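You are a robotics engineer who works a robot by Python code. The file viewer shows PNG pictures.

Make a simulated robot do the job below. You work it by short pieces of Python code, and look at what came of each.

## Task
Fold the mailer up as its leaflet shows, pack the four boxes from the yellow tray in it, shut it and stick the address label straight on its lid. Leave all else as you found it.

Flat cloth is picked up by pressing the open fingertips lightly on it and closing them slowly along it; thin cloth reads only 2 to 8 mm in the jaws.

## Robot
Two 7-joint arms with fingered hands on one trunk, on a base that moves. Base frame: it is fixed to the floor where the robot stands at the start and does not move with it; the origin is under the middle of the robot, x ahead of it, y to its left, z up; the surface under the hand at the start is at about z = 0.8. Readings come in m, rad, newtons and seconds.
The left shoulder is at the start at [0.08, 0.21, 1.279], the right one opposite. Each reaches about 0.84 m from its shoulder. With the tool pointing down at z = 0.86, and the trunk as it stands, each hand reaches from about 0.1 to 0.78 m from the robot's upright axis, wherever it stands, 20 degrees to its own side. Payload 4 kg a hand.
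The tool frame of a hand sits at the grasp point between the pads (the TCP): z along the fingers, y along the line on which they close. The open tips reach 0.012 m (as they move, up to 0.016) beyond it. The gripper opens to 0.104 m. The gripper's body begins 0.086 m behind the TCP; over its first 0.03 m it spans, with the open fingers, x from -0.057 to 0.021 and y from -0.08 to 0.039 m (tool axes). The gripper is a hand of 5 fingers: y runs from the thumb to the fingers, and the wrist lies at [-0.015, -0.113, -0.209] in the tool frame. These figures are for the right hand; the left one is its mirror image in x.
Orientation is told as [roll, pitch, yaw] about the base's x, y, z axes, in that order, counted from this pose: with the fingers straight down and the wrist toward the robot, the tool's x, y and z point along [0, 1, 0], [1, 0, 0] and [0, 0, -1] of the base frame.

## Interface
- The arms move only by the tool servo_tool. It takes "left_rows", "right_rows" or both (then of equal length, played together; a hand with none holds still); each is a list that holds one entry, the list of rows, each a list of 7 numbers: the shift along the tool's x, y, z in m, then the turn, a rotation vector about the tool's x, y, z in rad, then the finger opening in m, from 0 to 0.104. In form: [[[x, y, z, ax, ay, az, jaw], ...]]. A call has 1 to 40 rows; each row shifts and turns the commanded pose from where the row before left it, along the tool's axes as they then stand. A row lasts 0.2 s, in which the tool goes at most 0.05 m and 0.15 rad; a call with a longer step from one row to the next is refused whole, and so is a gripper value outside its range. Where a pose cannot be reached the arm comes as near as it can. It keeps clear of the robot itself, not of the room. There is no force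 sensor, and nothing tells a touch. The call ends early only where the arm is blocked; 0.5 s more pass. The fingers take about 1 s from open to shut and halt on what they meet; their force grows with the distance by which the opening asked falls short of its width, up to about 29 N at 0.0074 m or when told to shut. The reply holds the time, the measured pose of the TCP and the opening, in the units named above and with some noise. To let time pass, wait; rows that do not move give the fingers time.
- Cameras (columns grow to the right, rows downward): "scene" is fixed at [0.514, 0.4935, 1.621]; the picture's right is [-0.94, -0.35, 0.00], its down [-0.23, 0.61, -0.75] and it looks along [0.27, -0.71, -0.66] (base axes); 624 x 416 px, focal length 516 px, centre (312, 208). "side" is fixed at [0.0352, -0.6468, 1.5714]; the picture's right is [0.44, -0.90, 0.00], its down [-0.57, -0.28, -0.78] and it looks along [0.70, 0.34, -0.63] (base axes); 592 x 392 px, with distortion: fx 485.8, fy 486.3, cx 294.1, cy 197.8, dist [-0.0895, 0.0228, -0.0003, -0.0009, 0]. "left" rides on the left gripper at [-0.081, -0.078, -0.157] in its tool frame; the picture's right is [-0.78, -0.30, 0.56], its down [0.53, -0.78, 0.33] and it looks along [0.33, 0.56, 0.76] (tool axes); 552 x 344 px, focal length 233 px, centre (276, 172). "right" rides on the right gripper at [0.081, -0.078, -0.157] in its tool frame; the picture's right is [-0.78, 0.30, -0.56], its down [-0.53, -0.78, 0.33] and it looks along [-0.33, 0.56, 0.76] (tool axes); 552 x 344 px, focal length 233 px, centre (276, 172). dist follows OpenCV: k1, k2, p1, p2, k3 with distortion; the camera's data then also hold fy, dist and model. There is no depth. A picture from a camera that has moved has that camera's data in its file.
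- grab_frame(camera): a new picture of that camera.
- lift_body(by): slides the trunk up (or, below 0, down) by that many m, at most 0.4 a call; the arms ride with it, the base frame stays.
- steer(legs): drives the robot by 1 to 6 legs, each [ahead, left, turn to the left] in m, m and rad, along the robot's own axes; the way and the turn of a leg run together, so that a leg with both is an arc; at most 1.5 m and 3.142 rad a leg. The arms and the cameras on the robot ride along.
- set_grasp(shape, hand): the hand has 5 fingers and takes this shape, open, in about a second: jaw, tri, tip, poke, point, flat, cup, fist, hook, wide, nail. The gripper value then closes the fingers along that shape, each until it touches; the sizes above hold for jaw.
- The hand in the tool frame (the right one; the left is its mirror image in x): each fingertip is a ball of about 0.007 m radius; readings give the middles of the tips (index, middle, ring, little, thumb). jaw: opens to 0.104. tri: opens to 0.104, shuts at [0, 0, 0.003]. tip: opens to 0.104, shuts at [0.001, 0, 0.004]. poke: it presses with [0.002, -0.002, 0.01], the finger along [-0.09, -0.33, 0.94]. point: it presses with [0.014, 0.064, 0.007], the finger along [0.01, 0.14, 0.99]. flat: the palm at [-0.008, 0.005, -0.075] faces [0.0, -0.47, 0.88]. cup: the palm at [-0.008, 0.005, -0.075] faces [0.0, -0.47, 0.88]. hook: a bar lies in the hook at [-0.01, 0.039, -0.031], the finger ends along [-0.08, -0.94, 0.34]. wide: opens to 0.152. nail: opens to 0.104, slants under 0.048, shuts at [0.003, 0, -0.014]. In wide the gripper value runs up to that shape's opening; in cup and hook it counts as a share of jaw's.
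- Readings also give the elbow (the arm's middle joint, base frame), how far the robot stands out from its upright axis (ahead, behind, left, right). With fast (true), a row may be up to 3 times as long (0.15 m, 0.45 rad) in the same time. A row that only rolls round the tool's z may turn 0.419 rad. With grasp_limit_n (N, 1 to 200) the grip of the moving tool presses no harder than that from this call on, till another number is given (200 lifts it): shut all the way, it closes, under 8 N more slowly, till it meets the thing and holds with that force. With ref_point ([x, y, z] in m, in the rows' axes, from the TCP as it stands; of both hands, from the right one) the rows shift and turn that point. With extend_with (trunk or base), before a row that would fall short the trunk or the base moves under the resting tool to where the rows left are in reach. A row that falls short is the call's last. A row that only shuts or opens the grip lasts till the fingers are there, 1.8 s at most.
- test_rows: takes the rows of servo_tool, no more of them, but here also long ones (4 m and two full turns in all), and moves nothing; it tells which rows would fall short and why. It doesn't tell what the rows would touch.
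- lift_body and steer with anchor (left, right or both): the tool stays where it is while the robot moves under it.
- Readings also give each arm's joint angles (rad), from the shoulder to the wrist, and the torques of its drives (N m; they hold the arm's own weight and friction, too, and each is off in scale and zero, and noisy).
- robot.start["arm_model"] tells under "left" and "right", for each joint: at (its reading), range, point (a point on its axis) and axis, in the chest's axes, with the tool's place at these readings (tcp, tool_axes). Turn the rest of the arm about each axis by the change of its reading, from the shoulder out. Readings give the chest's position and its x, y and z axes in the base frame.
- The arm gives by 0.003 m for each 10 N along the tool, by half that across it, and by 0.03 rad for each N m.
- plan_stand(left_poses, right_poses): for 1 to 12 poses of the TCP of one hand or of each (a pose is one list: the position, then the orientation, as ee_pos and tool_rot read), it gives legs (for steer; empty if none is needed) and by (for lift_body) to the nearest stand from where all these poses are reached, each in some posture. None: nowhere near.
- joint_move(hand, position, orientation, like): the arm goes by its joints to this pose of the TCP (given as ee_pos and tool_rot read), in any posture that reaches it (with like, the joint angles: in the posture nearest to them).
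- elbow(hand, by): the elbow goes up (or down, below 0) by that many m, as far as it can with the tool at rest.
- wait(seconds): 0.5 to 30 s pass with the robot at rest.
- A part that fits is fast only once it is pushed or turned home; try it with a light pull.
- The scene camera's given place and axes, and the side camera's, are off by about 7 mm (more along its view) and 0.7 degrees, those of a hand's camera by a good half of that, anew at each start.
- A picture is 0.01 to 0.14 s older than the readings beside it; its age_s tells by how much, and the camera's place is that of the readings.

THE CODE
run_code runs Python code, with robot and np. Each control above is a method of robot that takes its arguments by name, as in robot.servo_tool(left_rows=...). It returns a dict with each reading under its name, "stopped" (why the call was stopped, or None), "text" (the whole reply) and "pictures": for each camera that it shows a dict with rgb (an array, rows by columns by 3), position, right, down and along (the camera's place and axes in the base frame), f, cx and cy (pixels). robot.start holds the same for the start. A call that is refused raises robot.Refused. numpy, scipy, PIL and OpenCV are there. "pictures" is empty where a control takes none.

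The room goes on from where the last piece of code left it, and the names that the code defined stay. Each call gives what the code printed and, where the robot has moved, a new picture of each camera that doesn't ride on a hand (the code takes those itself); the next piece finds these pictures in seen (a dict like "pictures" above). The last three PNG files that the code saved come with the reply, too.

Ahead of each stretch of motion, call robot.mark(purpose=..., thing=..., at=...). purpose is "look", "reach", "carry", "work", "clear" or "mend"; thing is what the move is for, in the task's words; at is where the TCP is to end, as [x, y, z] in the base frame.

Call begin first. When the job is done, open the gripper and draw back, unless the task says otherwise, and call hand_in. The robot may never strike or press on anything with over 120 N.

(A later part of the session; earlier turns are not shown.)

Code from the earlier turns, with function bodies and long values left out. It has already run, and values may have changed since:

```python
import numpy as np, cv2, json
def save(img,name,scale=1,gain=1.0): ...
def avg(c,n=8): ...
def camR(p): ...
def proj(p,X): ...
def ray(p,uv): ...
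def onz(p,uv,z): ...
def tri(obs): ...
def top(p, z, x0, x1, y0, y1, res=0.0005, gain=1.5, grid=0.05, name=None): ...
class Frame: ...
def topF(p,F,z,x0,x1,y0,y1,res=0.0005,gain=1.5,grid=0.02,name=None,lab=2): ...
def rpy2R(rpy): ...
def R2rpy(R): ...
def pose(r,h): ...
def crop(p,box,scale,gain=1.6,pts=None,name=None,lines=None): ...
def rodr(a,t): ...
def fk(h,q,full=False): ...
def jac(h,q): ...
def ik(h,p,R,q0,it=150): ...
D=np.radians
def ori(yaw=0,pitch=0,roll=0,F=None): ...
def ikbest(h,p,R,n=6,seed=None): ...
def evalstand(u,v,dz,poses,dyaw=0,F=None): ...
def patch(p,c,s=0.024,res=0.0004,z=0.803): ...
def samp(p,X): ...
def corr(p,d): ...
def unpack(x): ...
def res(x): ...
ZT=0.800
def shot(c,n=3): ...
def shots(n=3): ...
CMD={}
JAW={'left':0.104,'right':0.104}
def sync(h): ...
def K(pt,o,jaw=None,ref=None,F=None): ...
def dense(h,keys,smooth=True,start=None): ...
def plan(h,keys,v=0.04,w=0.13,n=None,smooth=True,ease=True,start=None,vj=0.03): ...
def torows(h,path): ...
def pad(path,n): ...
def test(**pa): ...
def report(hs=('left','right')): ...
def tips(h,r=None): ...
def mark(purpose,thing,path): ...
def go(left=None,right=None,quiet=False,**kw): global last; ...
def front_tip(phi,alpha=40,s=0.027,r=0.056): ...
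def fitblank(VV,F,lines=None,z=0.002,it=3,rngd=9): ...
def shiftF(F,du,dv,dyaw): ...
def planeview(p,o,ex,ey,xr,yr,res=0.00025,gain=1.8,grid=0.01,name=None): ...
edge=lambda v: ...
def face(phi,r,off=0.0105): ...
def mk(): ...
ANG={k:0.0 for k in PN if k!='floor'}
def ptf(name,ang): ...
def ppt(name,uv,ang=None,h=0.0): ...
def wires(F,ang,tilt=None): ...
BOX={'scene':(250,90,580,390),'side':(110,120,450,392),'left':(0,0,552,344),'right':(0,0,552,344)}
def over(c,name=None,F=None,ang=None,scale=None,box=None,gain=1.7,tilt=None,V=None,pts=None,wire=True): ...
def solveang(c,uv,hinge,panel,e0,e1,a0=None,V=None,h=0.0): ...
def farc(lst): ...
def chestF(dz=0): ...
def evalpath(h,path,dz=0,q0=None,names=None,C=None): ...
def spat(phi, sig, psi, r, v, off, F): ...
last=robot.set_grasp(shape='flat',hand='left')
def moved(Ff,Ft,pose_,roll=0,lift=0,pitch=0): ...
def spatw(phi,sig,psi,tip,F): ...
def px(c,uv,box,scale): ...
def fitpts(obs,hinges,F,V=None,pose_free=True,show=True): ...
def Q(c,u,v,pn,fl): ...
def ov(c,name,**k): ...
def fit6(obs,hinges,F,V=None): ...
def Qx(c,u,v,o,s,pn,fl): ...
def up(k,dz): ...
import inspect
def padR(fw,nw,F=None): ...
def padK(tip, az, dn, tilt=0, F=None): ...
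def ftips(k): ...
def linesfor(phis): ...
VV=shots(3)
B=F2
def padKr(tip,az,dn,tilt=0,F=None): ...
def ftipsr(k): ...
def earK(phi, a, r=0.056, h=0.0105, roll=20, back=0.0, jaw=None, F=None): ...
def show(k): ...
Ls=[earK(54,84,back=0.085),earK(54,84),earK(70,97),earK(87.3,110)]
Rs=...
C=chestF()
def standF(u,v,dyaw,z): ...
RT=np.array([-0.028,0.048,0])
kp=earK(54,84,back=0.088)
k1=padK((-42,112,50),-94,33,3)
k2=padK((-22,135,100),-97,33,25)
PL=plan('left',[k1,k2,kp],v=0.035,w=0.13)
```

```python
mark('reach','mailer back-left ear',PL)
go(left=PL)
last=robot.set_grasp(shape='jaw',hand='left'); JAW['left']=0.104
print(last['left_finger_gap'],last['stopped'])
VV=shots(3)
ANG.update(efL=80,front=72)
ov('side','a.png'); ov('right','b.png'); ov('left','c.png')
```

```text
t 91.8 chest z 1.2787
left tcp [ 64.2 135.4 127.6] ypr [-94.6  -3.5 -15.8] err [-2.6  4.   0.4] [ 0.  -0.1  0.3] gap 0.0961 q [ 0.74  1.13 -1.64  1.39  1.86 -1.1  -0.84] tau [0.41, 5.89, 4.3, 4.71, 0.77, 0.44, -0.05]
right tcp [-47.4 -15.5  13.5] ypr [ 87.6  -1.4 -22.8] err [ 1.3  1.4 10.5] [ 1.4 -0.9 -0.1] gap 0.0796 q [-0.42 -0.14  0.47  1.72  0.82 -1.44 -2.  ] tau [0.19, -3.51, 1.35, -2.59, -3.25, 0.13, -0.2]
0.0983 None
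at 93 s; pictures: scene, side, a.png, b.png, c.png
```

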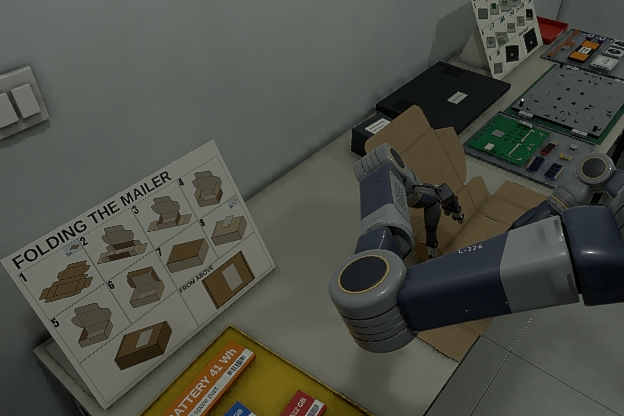

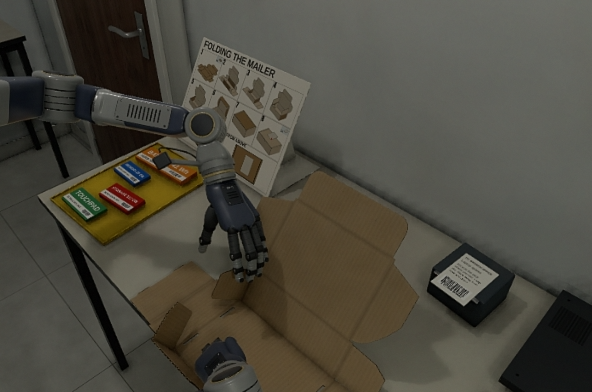

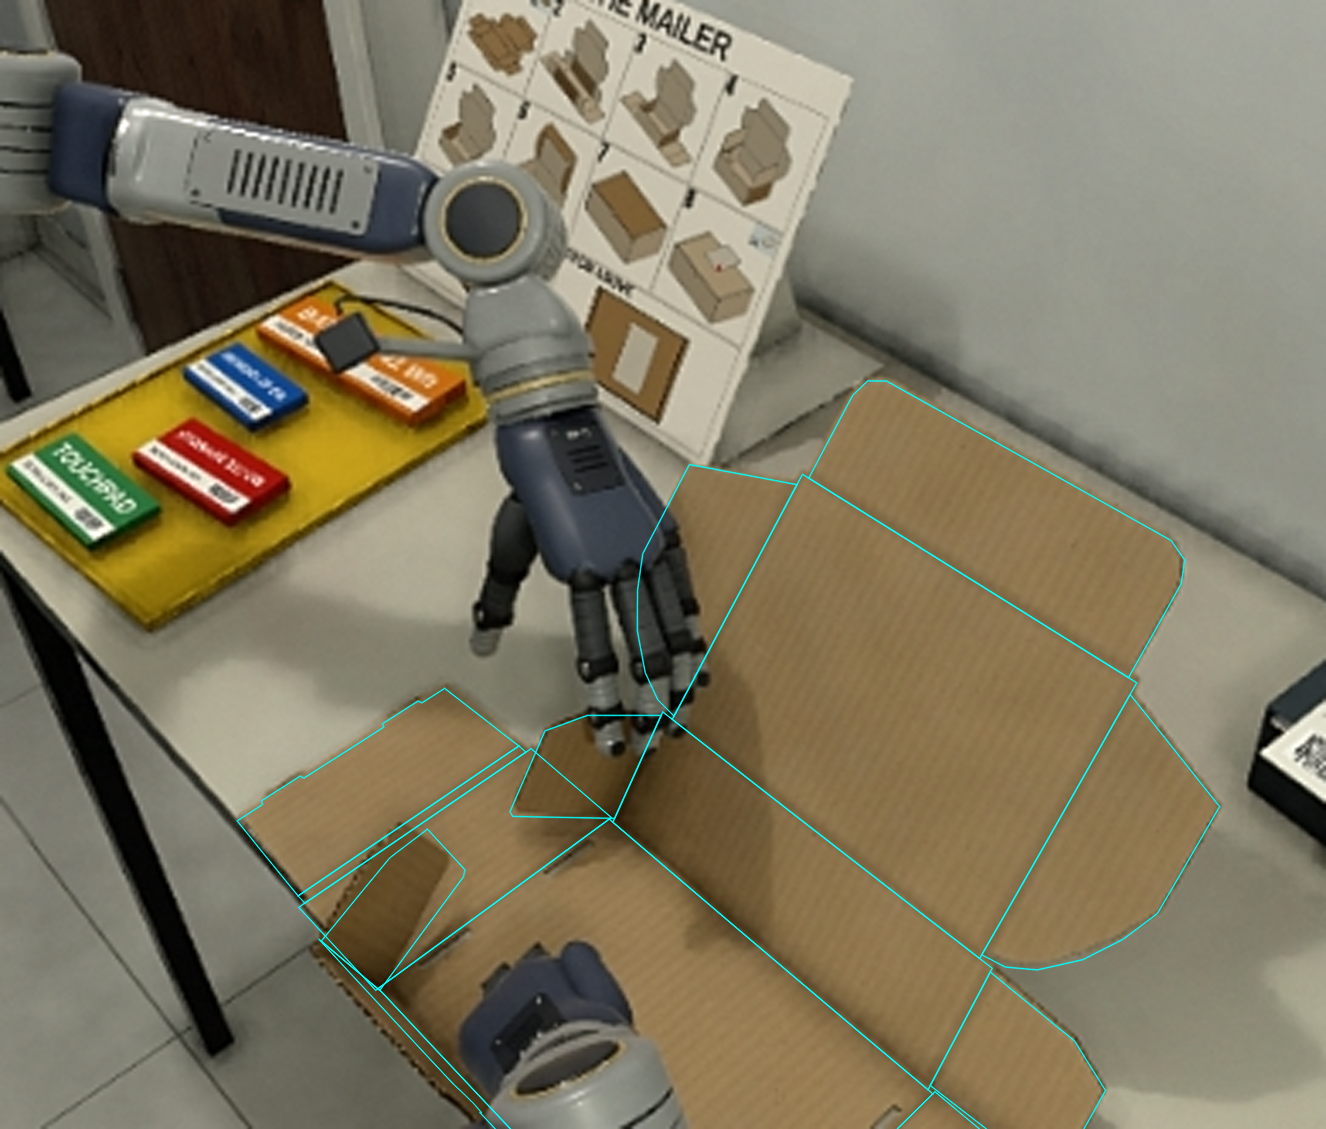

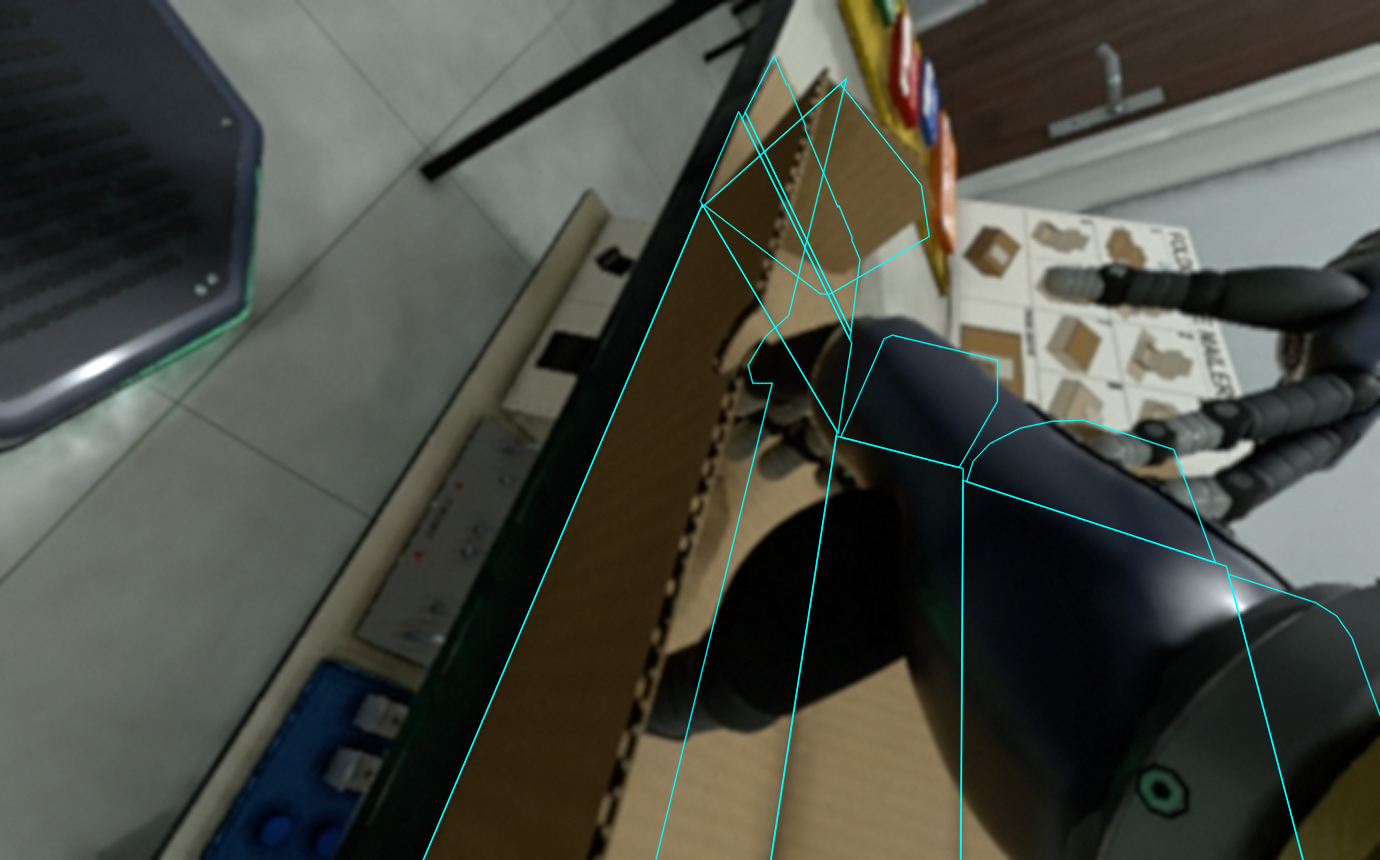

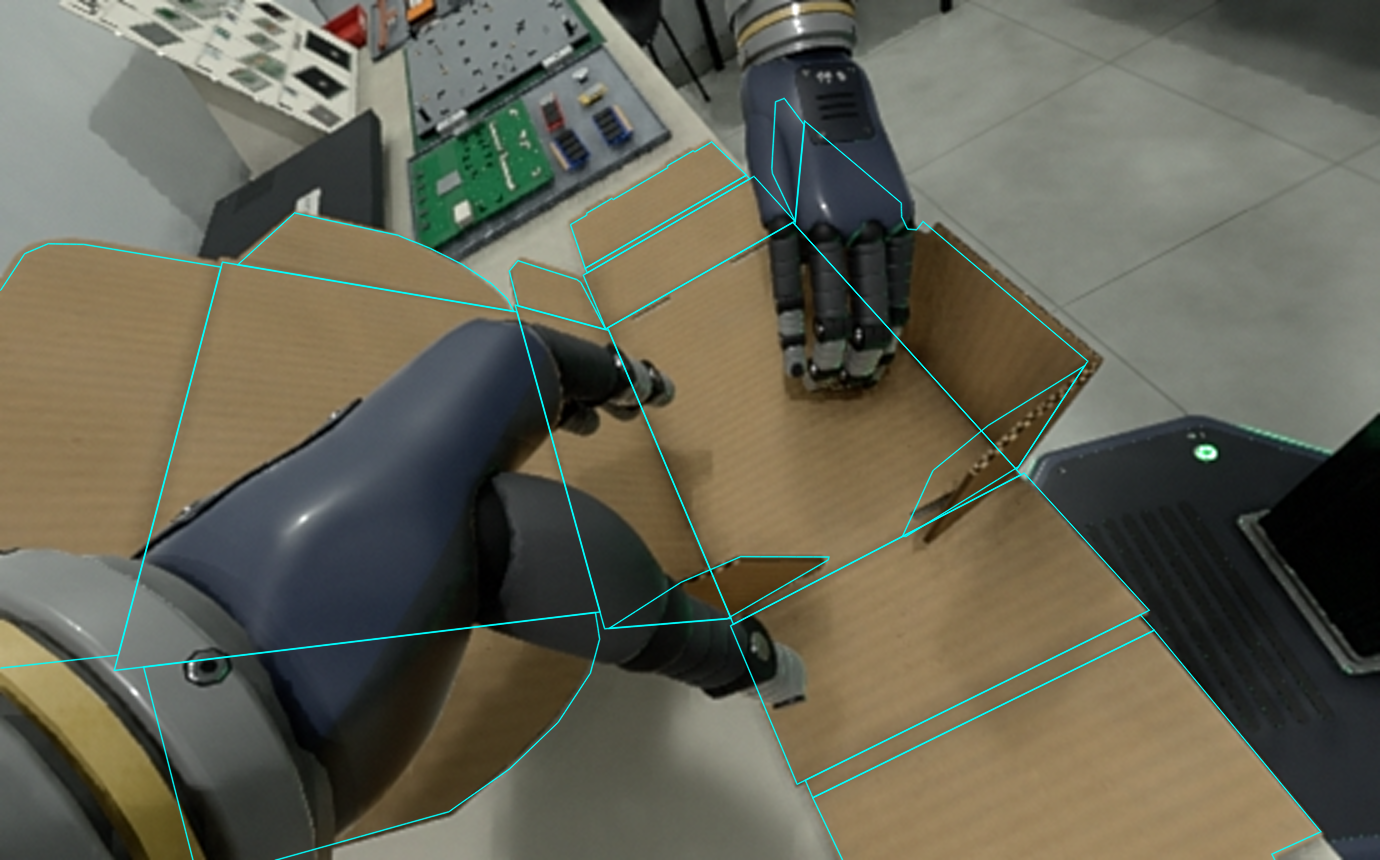

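```python
obs=[Q('left',1103,360,'front',(-156.5,122.4)),Q('side',317,943,'front',(-156.5,122.4)),Q('right',829,70,'front',(-156.5,122.4)),Q('left',927,542,'efL',(-86,198)),Q('side',450,857,'efL',(-86,198)),Q('left',1322,832,'inL',(-75.5,280)),Q('left',712,142,'inR',(-75.5,-280)),Q('left',570,225,'inR',(75.5,-280)),Q('side',446,684,'inL',(75.5,280)),Q('side',241,818,'inL',(-75.5,280)),Q('scene',885,386,'inR',(75.5,-280)),Q('left',829,558,'ebL',(86,198)),Q('side',548,724,'ebL',(139,199.2)),Q('left',520,259,'ebR',(139,-199.2)),Q('side',1105,1090,'ebR',(139,-199.2)),Q('left',1150,611,'outL',(-83,201.2)),Q('left',797,784,'outL',(83,201.2))]
F2=fitpts(obs,['back','ebL','front','efL'],B)
crop(VV['left'],(220,0,330,100),9,1.8,name='a.png')
def tedge(c,p0,p1,n=8,w=4):
    im=np.asarray(VV[c]['rgb'],float).mean(2); p0=np.array(p0,float); p1=np.array(p1,float); t=(p1-p0)/np.linalg.norm(p1-p0); nr=np.array([-t[1],t[0]]); out=[]
    from scipy.ndimage import map_coordinates as mc
    for a in np.linspace(0,1,n):
        q=p0+a*(p1-p0); s=np.arange(-w,w+.01,.1); pr_=np.mean([mc(im,[q[1]+s*nr[1]+k*t[1],q[0]+s*nr[0]+k*t[0]],order=1) for k in (-1,0,1)],0)
        g=np.abs(np.gradient(pr_)); g=np.maximum(g-0.4*g.max(),0); out.append(q+nr*(g@s)/g.sum())
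    return np.array([B.l(onz(VV[c],q,ZT))*1000 for q in out])[:,:2].round(1)
print(tedge('left',(298,62),(244,5)).tolist())
print(tedge('scene',(452,374),(426,412)).tolist())
print(tedge('side',(62,226),(122,296)).tolist())
```

```text
shift [0.1 0.4] -0.06 {'back': 53.8, 'ebL': 79.8, 'front': 67.0, 'efL': 73.2} res [0.9 2.4 3.  1.4 1.2 0.6 0.2 0.3 1.  1.3 0.9 0.8 1.3 1.1 0.1 0.4 0.3]
[[-89.5, -235.9], [-82.1, -276.8], [-82.8, -325.7], [-84.6, -380.8], [-84.8, -442.0], [-89.4, -513.5], [-87.0, -591.4], [-88.1, -683.0]]
[[-73.3, 307.4], [-72.7, 321.1], [-73.2, 334.6], [-72.7, 347.9], [-72.5, 360.9], [-72.9, 373.7], [-73.0, 386.3], [-75.7, 398.7]]
[[-70.7, 597.7], [-71.3, 549.7], [-71.8, 504.1], [-76.9, 459.3], [-75.9, 418.4], [-75.3, 379.1], [-75.3, 341.3], [-75.3, 305.1]]
at 93 s; pictures: a.png
```

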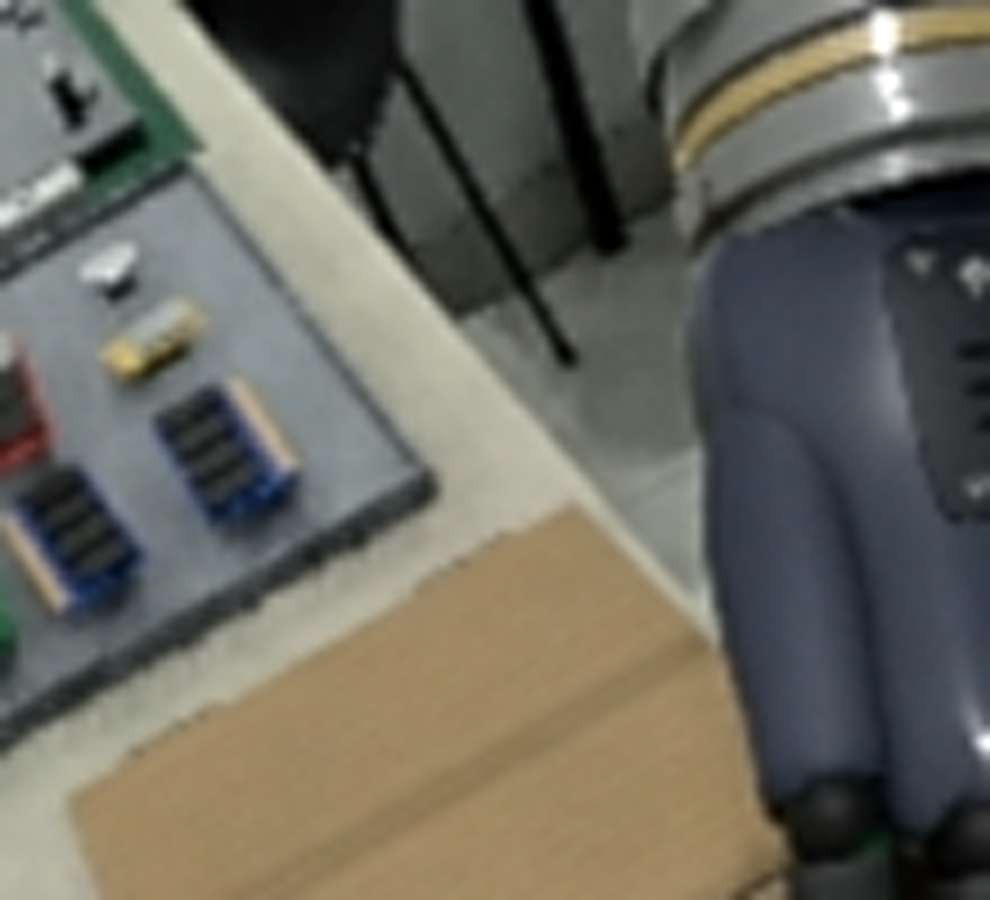

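```python
o=B.w([-0.0785,0,0]); TE=Frame(o[0],o[1],B.yaw-D(0.77),ZT)   # table edge frame
Bn=shiftF(B,-0.008,0,-0.7)
C2=Frame(*Bn.w([-0.385,-0.02,0])[:2],Bn.yaw,1.279); C=chestF()
kpre=up(padKr((102,-232,50),84,36,F=Bn),0.05)
# same arm posture before the drive
kb=(C.w(C2.l(kpre[0])),C.R@C2.R.T@kpre[1],None); show(kb)
TI=np.array([0.003,0,0.003])
ks=[K([-0.050,-0.016,0.0145],(87.6,-0,-21),ref=TI),K([-0.072,-0.017,0.0145],(86,0,-7),ref=TI),K([-0.0855,-0.017,0.0145],(85.7,0,-5),ref=TI)]
P1=plan('right',ks,v=0.012,w=0.10)
P2=plan('right',[K([-0.070,-0.02,0.06],(84,0,-6),ref=TI),K([-0.055,-0.07,0.125],(75,5,5),ref=TI),kb],v=0.04,w=0.14,start=P1[-1])
for k in P1+P2: show(k)
t=test(right=P1+P2)
```

```text
[ -32.1 -181.2  156.6] [36.2 31.2 71.1] None
[-48.3 -16.7  10.1] [ 87.7   0.  -21.9] 0.08
[-49.7 -15.9  18.3] [ 87.4  -0.  -19.4] 0.08
[-56.7 -16.4  18.1] [ 86.8  -0.  -13.7] 0.08
[-66.2 -17.   17.9] [86.1 -0.  -8.1] 0.08
[-78.  -17.2  17.8] [85.8  0.  -5.4] 0.08
[-82.8 -17.2  17.8] [85.7  0.  -5. ] 0.08
[-74.1 -16.4  39.5] [85.2  0.  -5.8] 0.08
[-65.6 -25.5  76. ] [83.   0.3 -5.5] 0.08
[-58.7 -47.6 107.3] [79.4  2.8 -1.1] 0.08
[-52.  -70.1 127.5] [75.2  5.   4.8] 0.08
[-47.5 -86.3 133.5] [70.6  5.6 10.7] 0.08
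[ -43.5 -101.7  138.6] [66.1  6.7 16.6] 0.08
[ -39.8 -116.2  142.9] [61.9  8.1 22.5] 0.08
[ -36.7 -129.5  146.5] [57.8 10.  28.3] 0.08
[ -34.1 -141.5  149.4] [54.  12.1 34.1] 0.08
[ -32.1 -152.2  151.7] [50.4 14.6 39.9] 0.08
[ -30.6 -161.3  153.5] [47.1 17.3 45.6] 0.08
[ -29.8 -168.7  154.9] [44.1 20.2 51.3] 0.08
[ -29.7 -174.5  155.8] [41.4 23.3 57.1] 0.08
[ -30.2 -178.5  156.4] [39.  26.5 62.9] 0.08
[ -31.4 -180.8  156.6] [37.  29.9 68.7] 0.08
[ -32.1 -181.2  156.6] [36.2 31.2 71.1] 0.08
right 22 every row is in reach
at 93 s; pictures: scene, side
```

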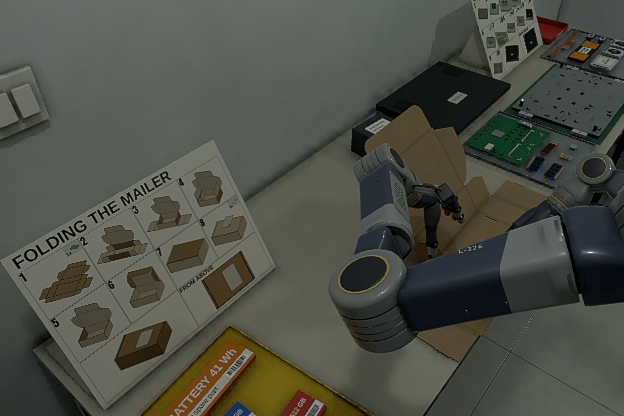

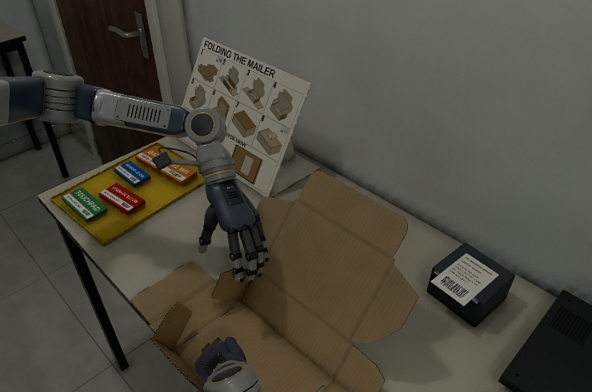

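```python
mark('work','mailer, side panels over the table edge',P1)
go(right=P1)
VV=shots(3)
ANG.update(front=66)
ov('side','a.png',F=Bn); ov('left','c.png',F=Bn)
```

```text
t 94.9 chest z 1.2793
left tcp [ 65.1 135.1 126. ] ypr [-94.6  -3.5 -15.8] err [-1.7  3.7 -1.2] [ 0.  -0.   0.2] gap 0.096 q [ 0.74  1.13 -1.64  1.4   1.86 -1.1  -0.84] tau [0.36, 6.21, 4.95, 4.36, 0.76, 0.3, -0.06]
right tcp [-84.9 -15.6  17.9] ypr [85.6  0.4 -5.2] err [-2.1  1.6  0.1] [-0.4 -0.2 -0.1] gap 0.0778 q [-0.42 -0.06  0.47  1.72  0.68 -1.7  -1.74] tau [-0.67, 3.16, 0.18, 5.48, 0.82, 0.0, 0.08]
at 98 s; pictures: scene, side, a.png, c.png
```

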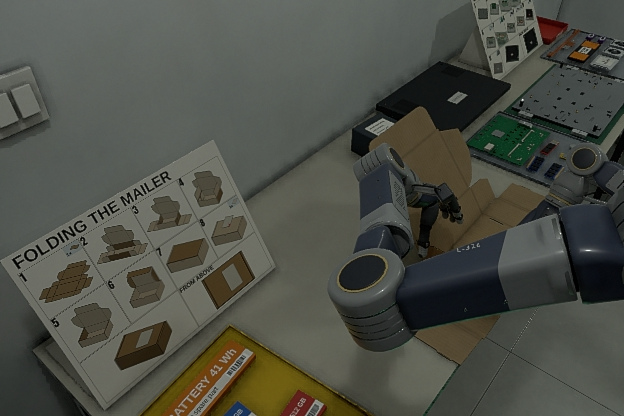

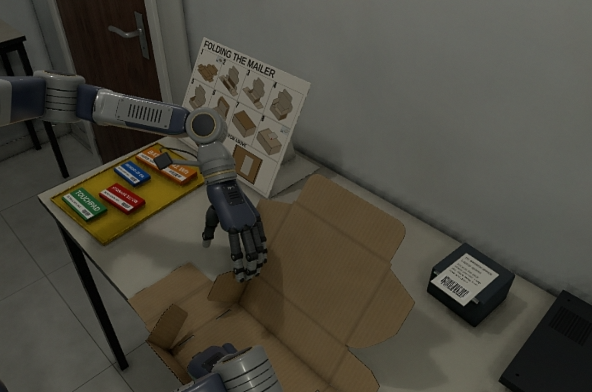

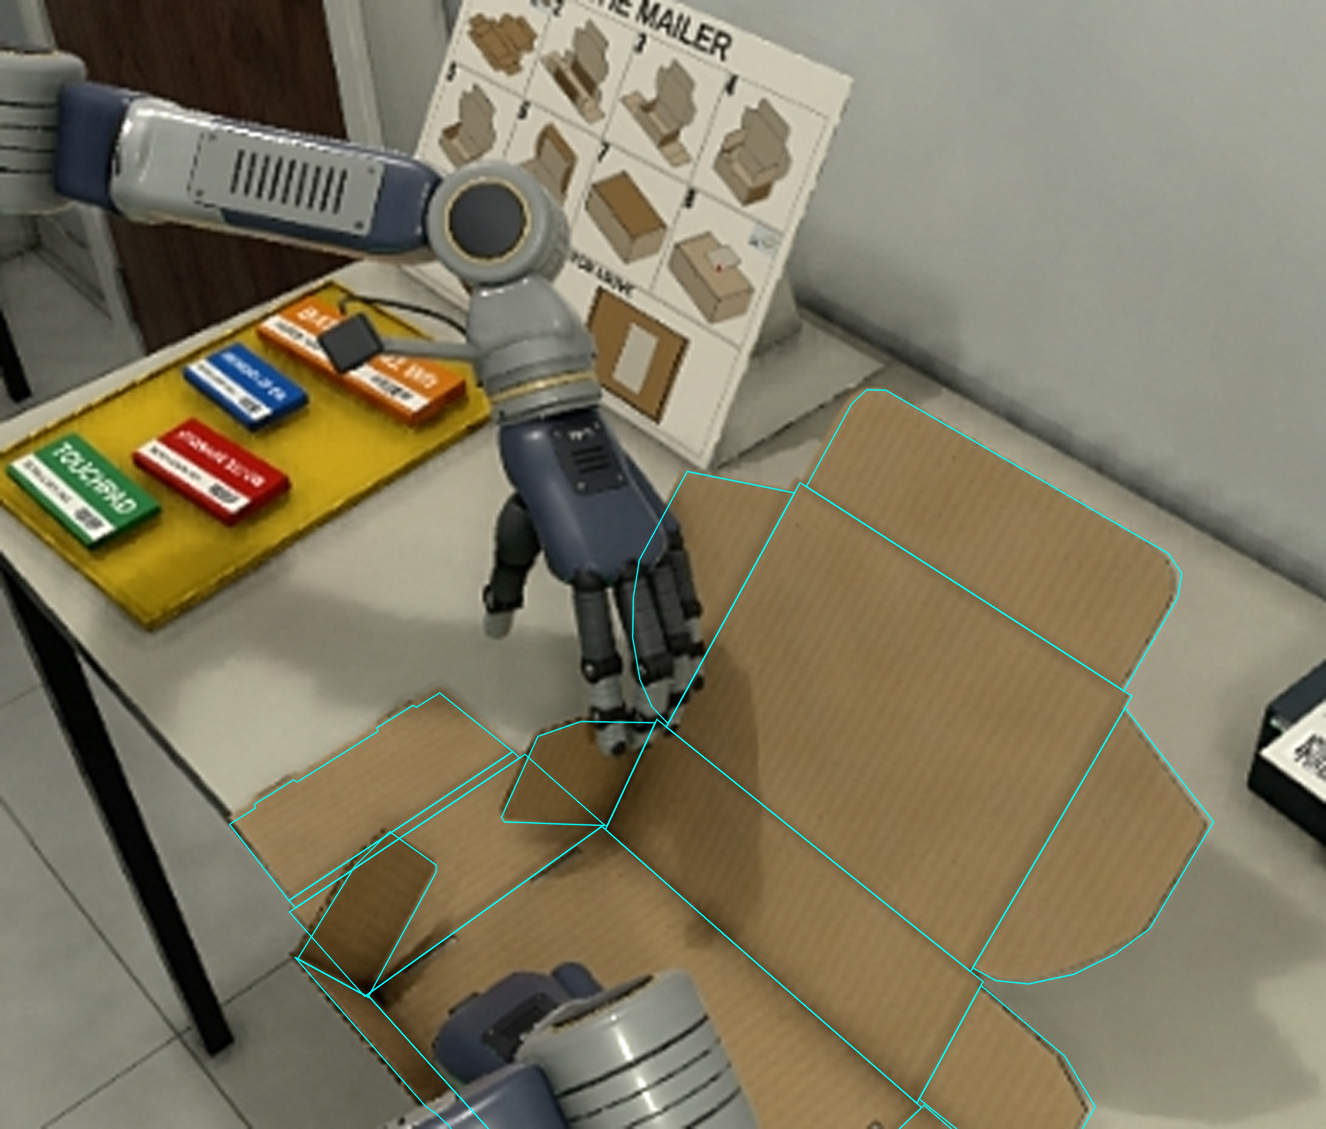

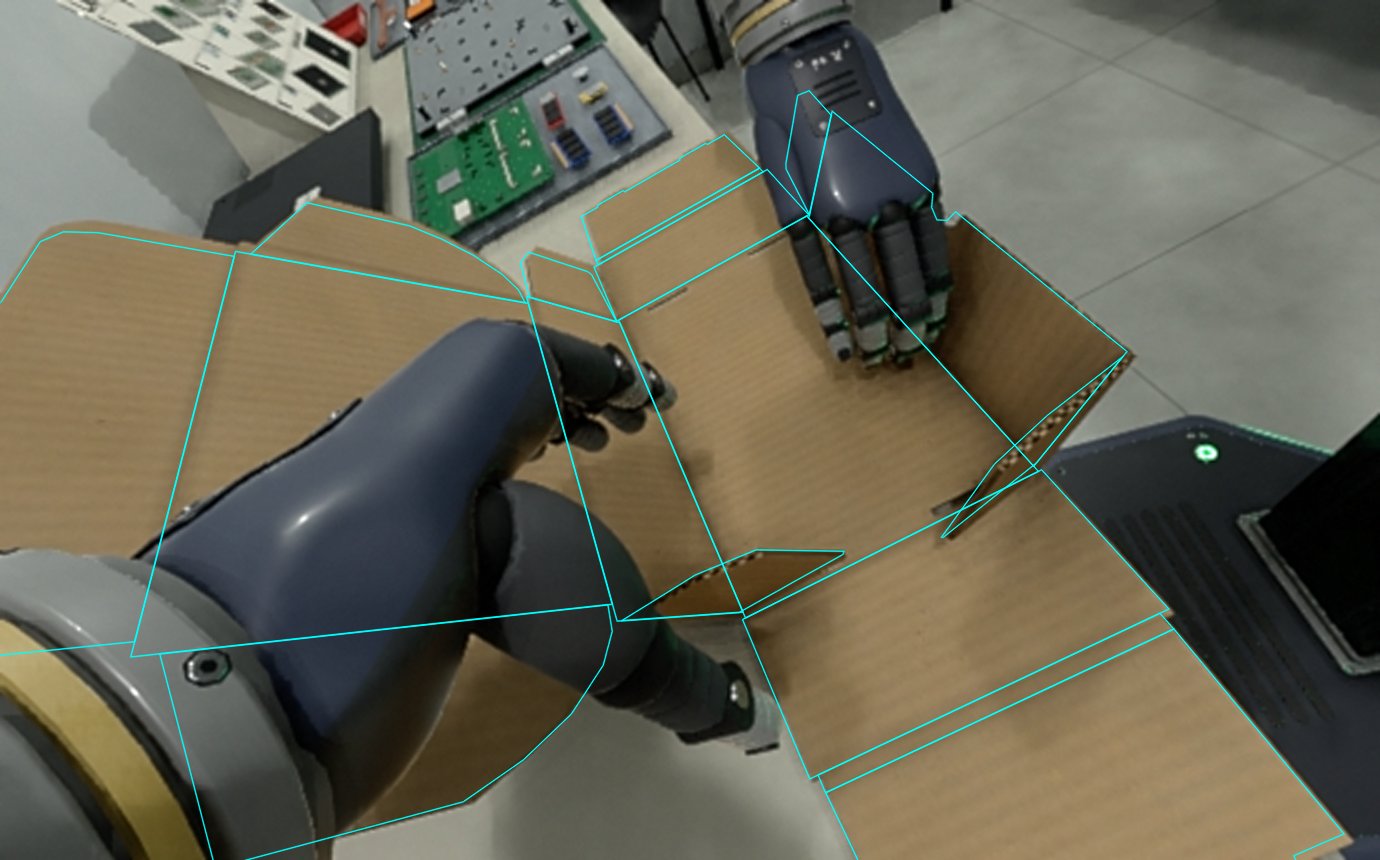

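```python
B=Bn
mark('reach','mailer back-right ear',P2)
go(right=P2)
C=chestF(); d=C.l(C2.o)[:2]; dy=C2.yaw-C.yaw
s=(dy/2)/np.sin(dy/2); c_,s_=np.cos(-dy/2),np.sin(-dy/2)
leg=[float(s*(c_*d[0]-s_*d[1])),float(s*(s_*d[0]+c_*d[1])),float(dy)]; print(leg)
robot.mark(purpose='reach',thing='mailer right side',at=[round(float(a),4) for a in kpre[0]])
last=robot.steer(legs=[leg],anchor='left'); print(last['stopped']); print(last['text'])
sync('left'); sync('right')
C=chestF(); print('chest in B',(B.l(C.o)*1000).round(), np.degrees(C.yaw-B.yaw).round(1))
report()
VV=shots(3)
ov('side','a.png'); ov('right','b.png'); ov('left','c.png')
```

```text
t 103.4 chest z 1.2789
left tcp [ 71.1 136.1 127.7] ypr [-93.9  -3.5 -15.8] err [-2.1  3.8  0.5] [ 0.  -0.   0.2] gap 0.096 q [ 0.74  1.13 -1.64  1.4   1.85 -1.1  -0.84] tau [0.08, 6.67, 4.62, 4.27, 0.73, 0.27, -0.07]
right tcp [ -23.8 -179.8  157.2] ypr [36.8 31.2 70.9] err [-1.9  1.6  0.6] [-0.2 -0.1  0. ] gap 0.0778 q [ 0.79  0.93 -0.93  0.72  1.55 -2.01 -0.21] tau [-0.55, 12.88, 3.04, 4.0, 0.86, -0.44, 0.0]
[0.0016341575216232494, -0.1945401971296304, 0.238000353815369]
None
clock: 107.8
left_ee_pos: [0.532, -0.2569, 0.9268]
left_tool_rot: [-0.278, -0.061, -1.979]
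left_finger_gap: 0.096
left_shape: jaw
left_fingertips: [[-0.0061, 0.0592, 0.0027], [0.0108, 0.0596, 0.0041], [0.0277, 0.0608, 0.0], [0.0429, 0.0571, -0.0189], [0.0004, -0.0591, 0.0027]]
left_joint angles: [0.731, 1.182, -1.58, 1.108, 1.984, -1.429, -1.272]
left_joint torques: [0.25, 7.99, 4.23, 3.71, 0.92, -0.22, -0.06]
left_elbow: [0.4405, 0.0458, 1.1663]
right_ee_pos: [0.352, -0.6356, 0.9559]
right_tool_rot: [1.235, 0.544, 0.54]
right_finger_gap: 0.0778
right_shape: jaw
right_fingertips: [[0.0061, 0.0476, 0.0041], [-0.0105, 0.0472, 0.0042], [-0.0268, 0.0482, 0.0013], [-0.0431, 0.0466, -0.014], [0.0, -0.048, 0.0034]]
right_joint angles: [0.794, 0.932, -0.934, 0.717, 1.552, -2.014, -0.211]
right_joint torques: [-0.58, 13.33, 2.84, 3.88, 0.86, -0.49, -0.03]
right_elbow: [0.1378, -0.6946, 1.0917]
trunk travel left (down, up): [-0.653, 0.187]
robot x, y, heading: [0.0465, -0.2497, -0.339]
stands out: [0.59, 0.27, 0.478, 0.498]
chest position: [0.0488, -0.2509, 1.2771]
chest axes: [[0.9429, -0.333, -0.0031], [0.333, 0.9429, 0.0008], [0.0027, -0.0018, 1.0]]
chest in B [-385.  -16.  477.] 0.1
left tcp [ 72.7 139.8 126.8] ypr [-93.8  -3.5 -15.9] err [0. 0. 0.] [0. 0. 0.] gap 0.096 q [ 0.73  1.18 -1.58  1.11  1.98 -1.43 -1.27] tau [0.25, 7.99, 4.23, 3.71, 0.92, -0.22, -0.06]
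right tcp [  30.1 -277.3  155.9] ypr [50.5 31.2 70.8] err [0. 0. 0.] [0. 0. 0.] gap 0.0778 q [ 0.79  0.93 -0.93  0.72  1.55 -2.01 -0.21] tau [-0.58, 13.33, 2.84, 3.88, 0.86, -0.49, -0.03]
at 111 s; pictures: scene, side, a.png, b.png, c.png
```

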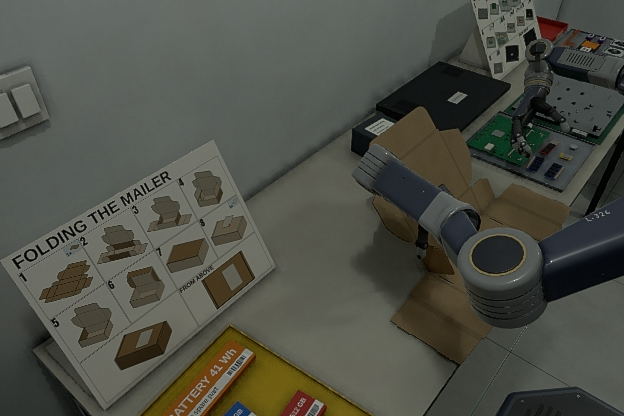

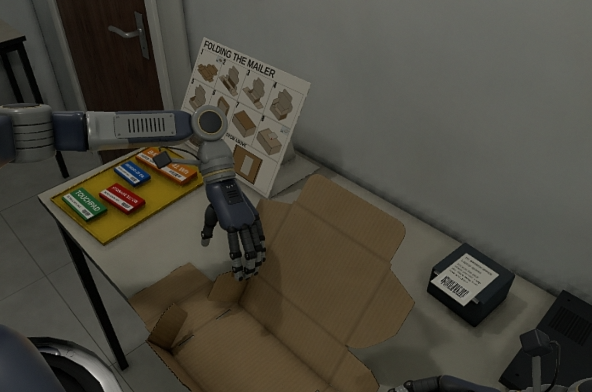

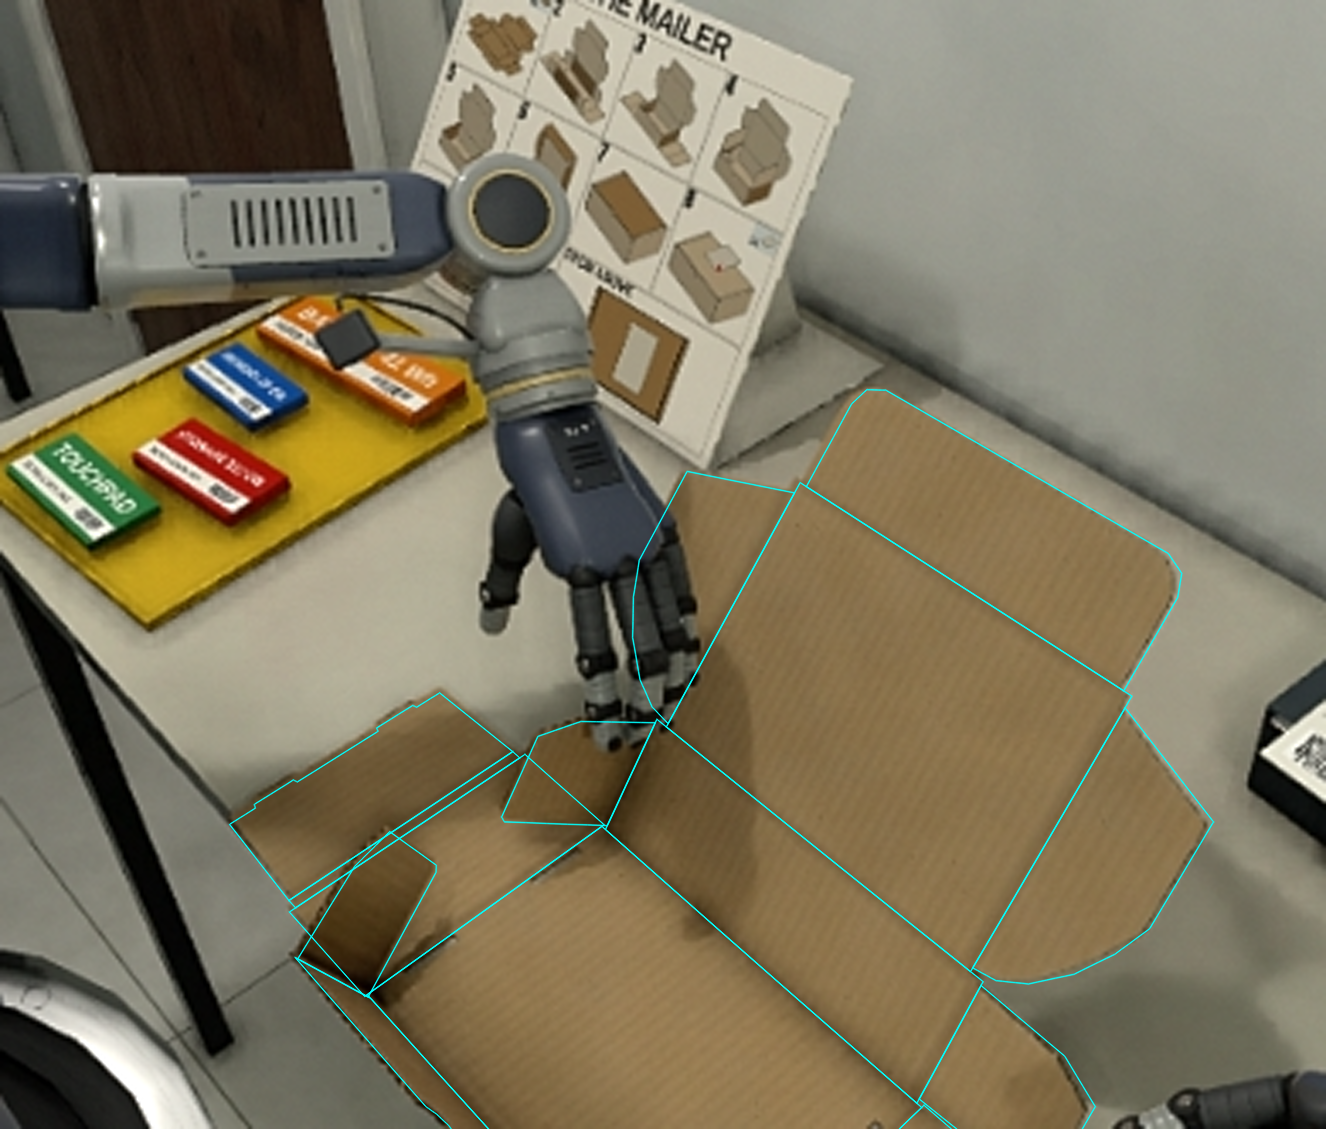

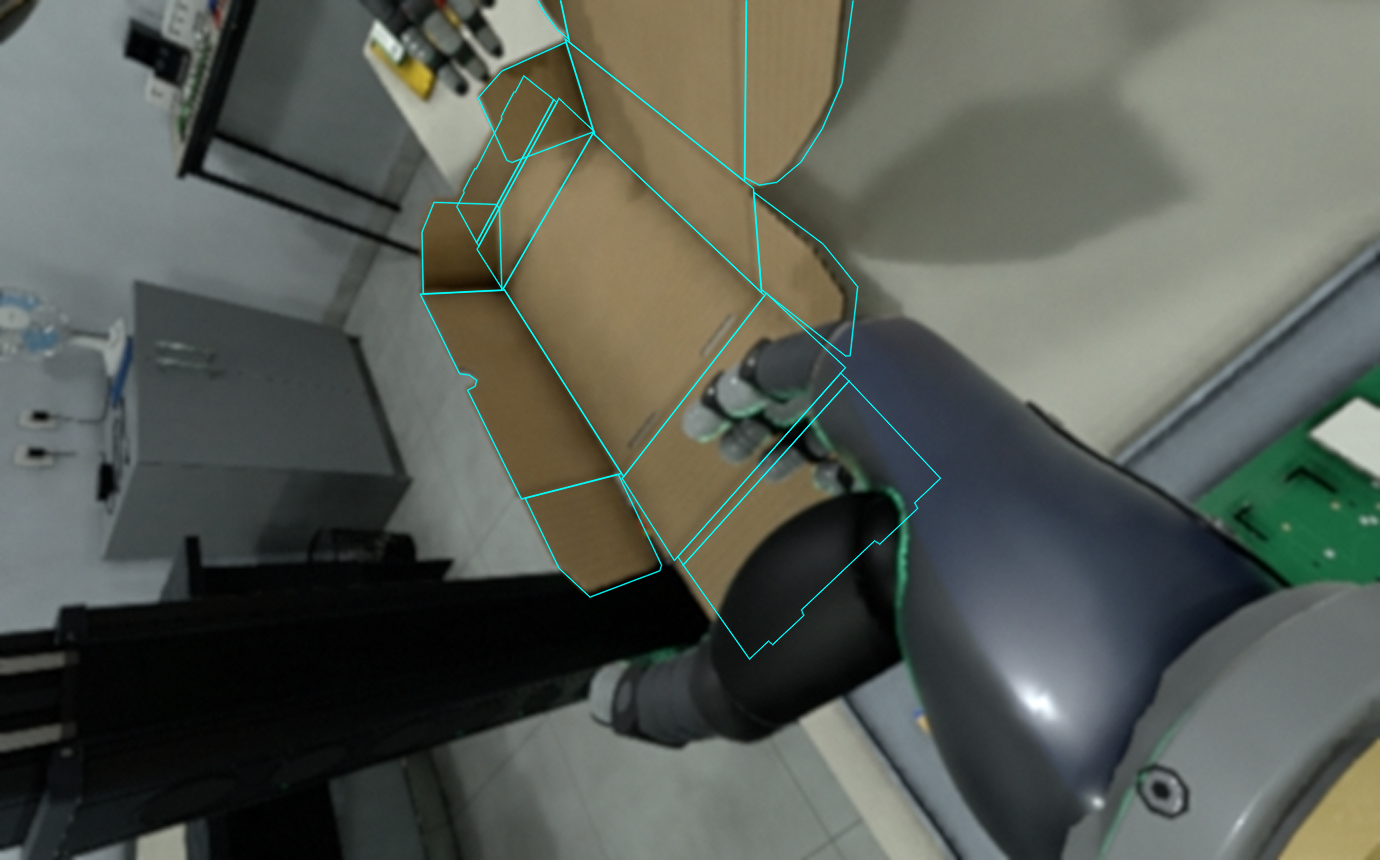

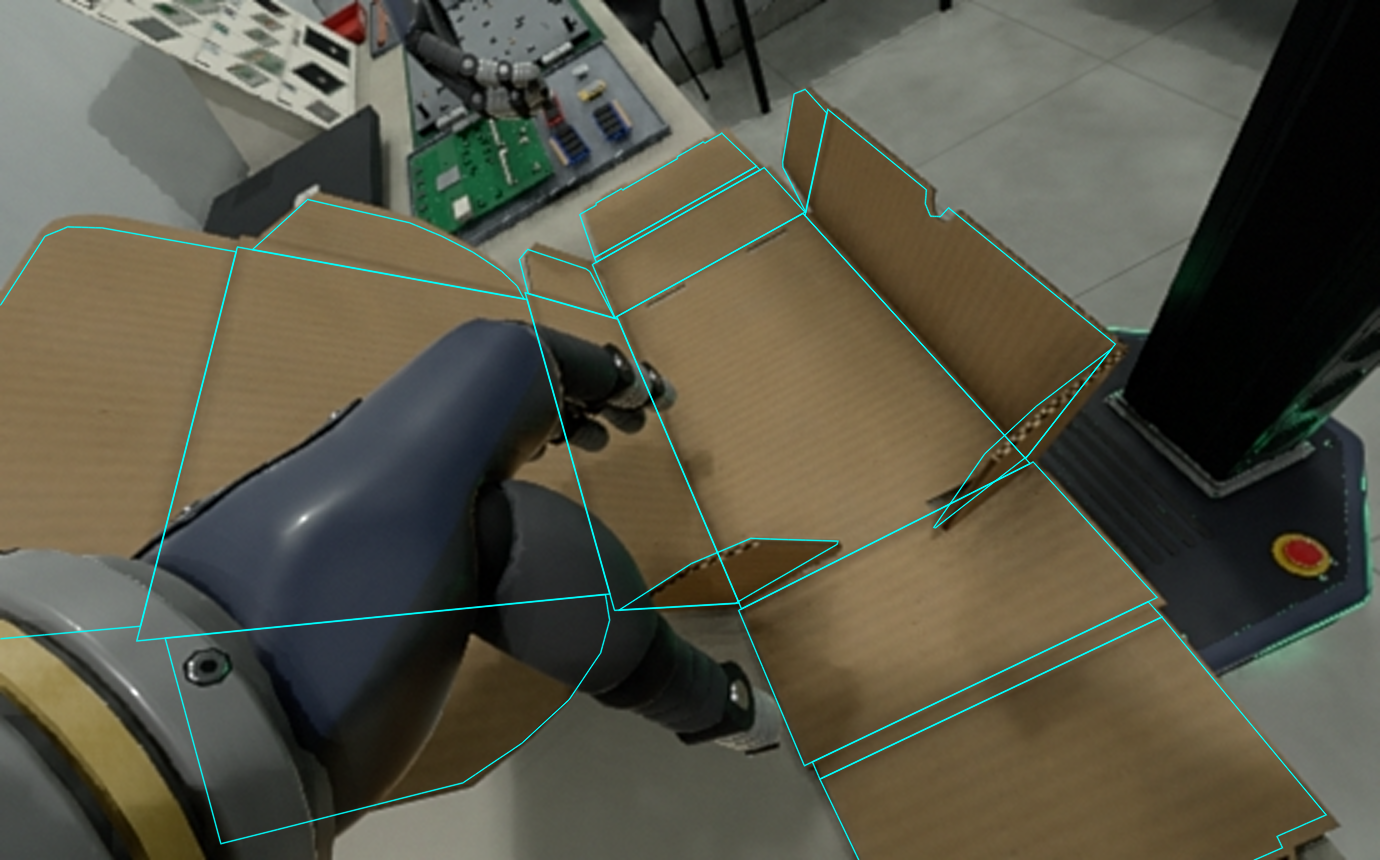

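```python
obs=[Q('left',1127,347,'front',(-156.5,122.4)),Q('side',294,955,'front',(-156.5,122.4)),Q('right',420,294,'front',(-156.5,122.4)),Q('right',522,498,'front',(-156.5,-122.4)),Q('left',829,108,'front',(-156.5,-122.4)),Q('right',590,594,'efR',(-139,-199.2)),Q('left',946,528,'efL',(-86,198)),Q('side',434,864,'efL',(-86,198)),Q('left',1339,826,'inL',(-75.5,280)),Q('left',726,131,'inR',(-75.5,-280)),Q('left',583,212,'inR',(75.5,-280)),Q('side',442,689,'inL',(75.5,280)),Q('side',233,821,'inL',(-75.5,280)),Q('left',842,544,'ebL',(86,198)),Q('side',503,815,'ebL',(86,198)),Q('side',539,734,'ebL',(139,199.2)),Q('right',510,162,'ebL',(86,198)),Q('right',479,97,'ebL',(139,199.2)),Q('left',535,243,'ebR',(139,-199.2)),Q('side',1090,1106,'ebR',(139,-199.2)),Q('right',843,295,'ebR',(139,-199.2)),Q('left',1168,604,'outL',(-83,201.2)),Q('left',808,768,'outL',(83,201.2)),Q('right',753,190,'back',(156.3,-122.4)),Q('side',1210,821,'dR',(287,-180)),Q('left',319,192,'dR',(287,-180))]
F2=fitpts(obs,['back','ebL','front','efL','efR','ebR','lid'],B)
B=F2
print('table edge in B',[(B.l(TE.w([0,v,0]))*1000).round(1) for v in (-0.19,0.19)])
# ear corner by triangulation
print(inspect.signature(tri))
crop(VV['left'],(220,180,380,290),7,1.8,lines=wires(B,ANG),name='a.png');
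```

```text
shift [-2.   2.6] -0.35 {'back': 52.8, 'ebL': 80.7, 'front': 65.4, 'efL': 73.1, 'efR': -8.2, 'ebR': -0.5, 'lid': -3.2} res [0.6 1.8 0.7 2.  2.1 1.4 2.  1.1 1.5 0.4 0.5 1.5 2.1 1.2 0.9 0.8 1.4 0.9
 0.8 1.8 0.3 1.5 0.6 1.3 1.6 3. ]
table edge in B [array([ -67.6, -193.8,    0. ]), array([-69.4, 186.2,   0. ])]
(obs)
at 111 s; pictures: a.png
```

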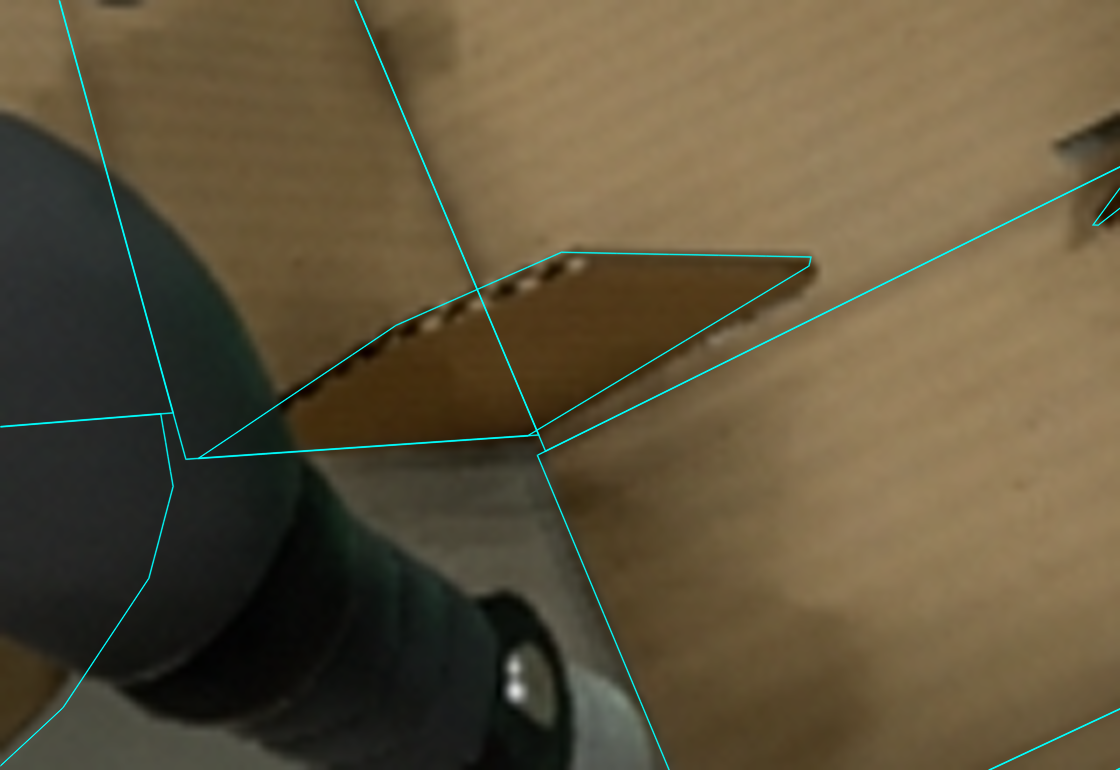

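```python
robot.mark(purpose='reach',thing='mailer back-right ear',at=[round(float(a),4) for a in CMD['right'][0]])
last=robot.set_grasp(shape='flat',hand='right'); JAW['right']=0.104
PL=plan('left',[earK(53,80.5,back=0.055,jaw=0.05),earK(53,80.5,h=0.0115,jaw=0.02)],v=0.025,vj=0.02)
mark('reach','mailer back-left ear',PL)
go(left=PL)
VV=shots(3)
print([(B.l(t)*1000).round(1) for t in tips('left')]); show(PL[-1])
crop(VV['left'],(180,100,380,260),6,1.8,lines=wires(B,ANG),name='a.png'); crop(VV['side'],(170,220,290,330),9,2,lines=wires(B,ANG),name='b.png'); crop(VV['right'],(150,0,290,120),8,2,lines=wires(B,ANG),name='c.png');
```

```text
t 113.8 chest z 1.2793
left tcp [ 45.  132.1  43.4] ypr [-97.5  -5.8 -16.6] err [ 0.9  0.5 -0.5] [-0.1  0.   0.1] gap 0.0207 q [ 0.71  1.02 -1.63  0.99  1.92 -1.39 -1.47] tau [0.55, 6.86, 3.4, 4.64, 0.82, -0.27, 0.02]
right tcp [  33.  -279.5  155.9] ypr [50.9 31.2 70.8] err [-0.8  0.1  0. ] [0. 0. 0.] gap 0.0962 q [ 0.79  0.93 -0.93  0.72  1.55 -2.01 -0.21] tau [-0.62, 13.4, 2.99, 3.67, 0.9, -0.43, -0.12]
[array([ 36.1, 116.8,  42.9]), array([ 51.8, 113. ,  37.8]), array([ 69.1, 109. ,  37.2]), array([ 86.6, 106. ,  44.9]), array([ 46.8, 149.1,  38.5])]
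[ 44.1 131.6  43.9] [-97.6  -5.7 -16.6] 0.02
at 114 s; pictures: scene, side, a.png, b.png, c.png
```

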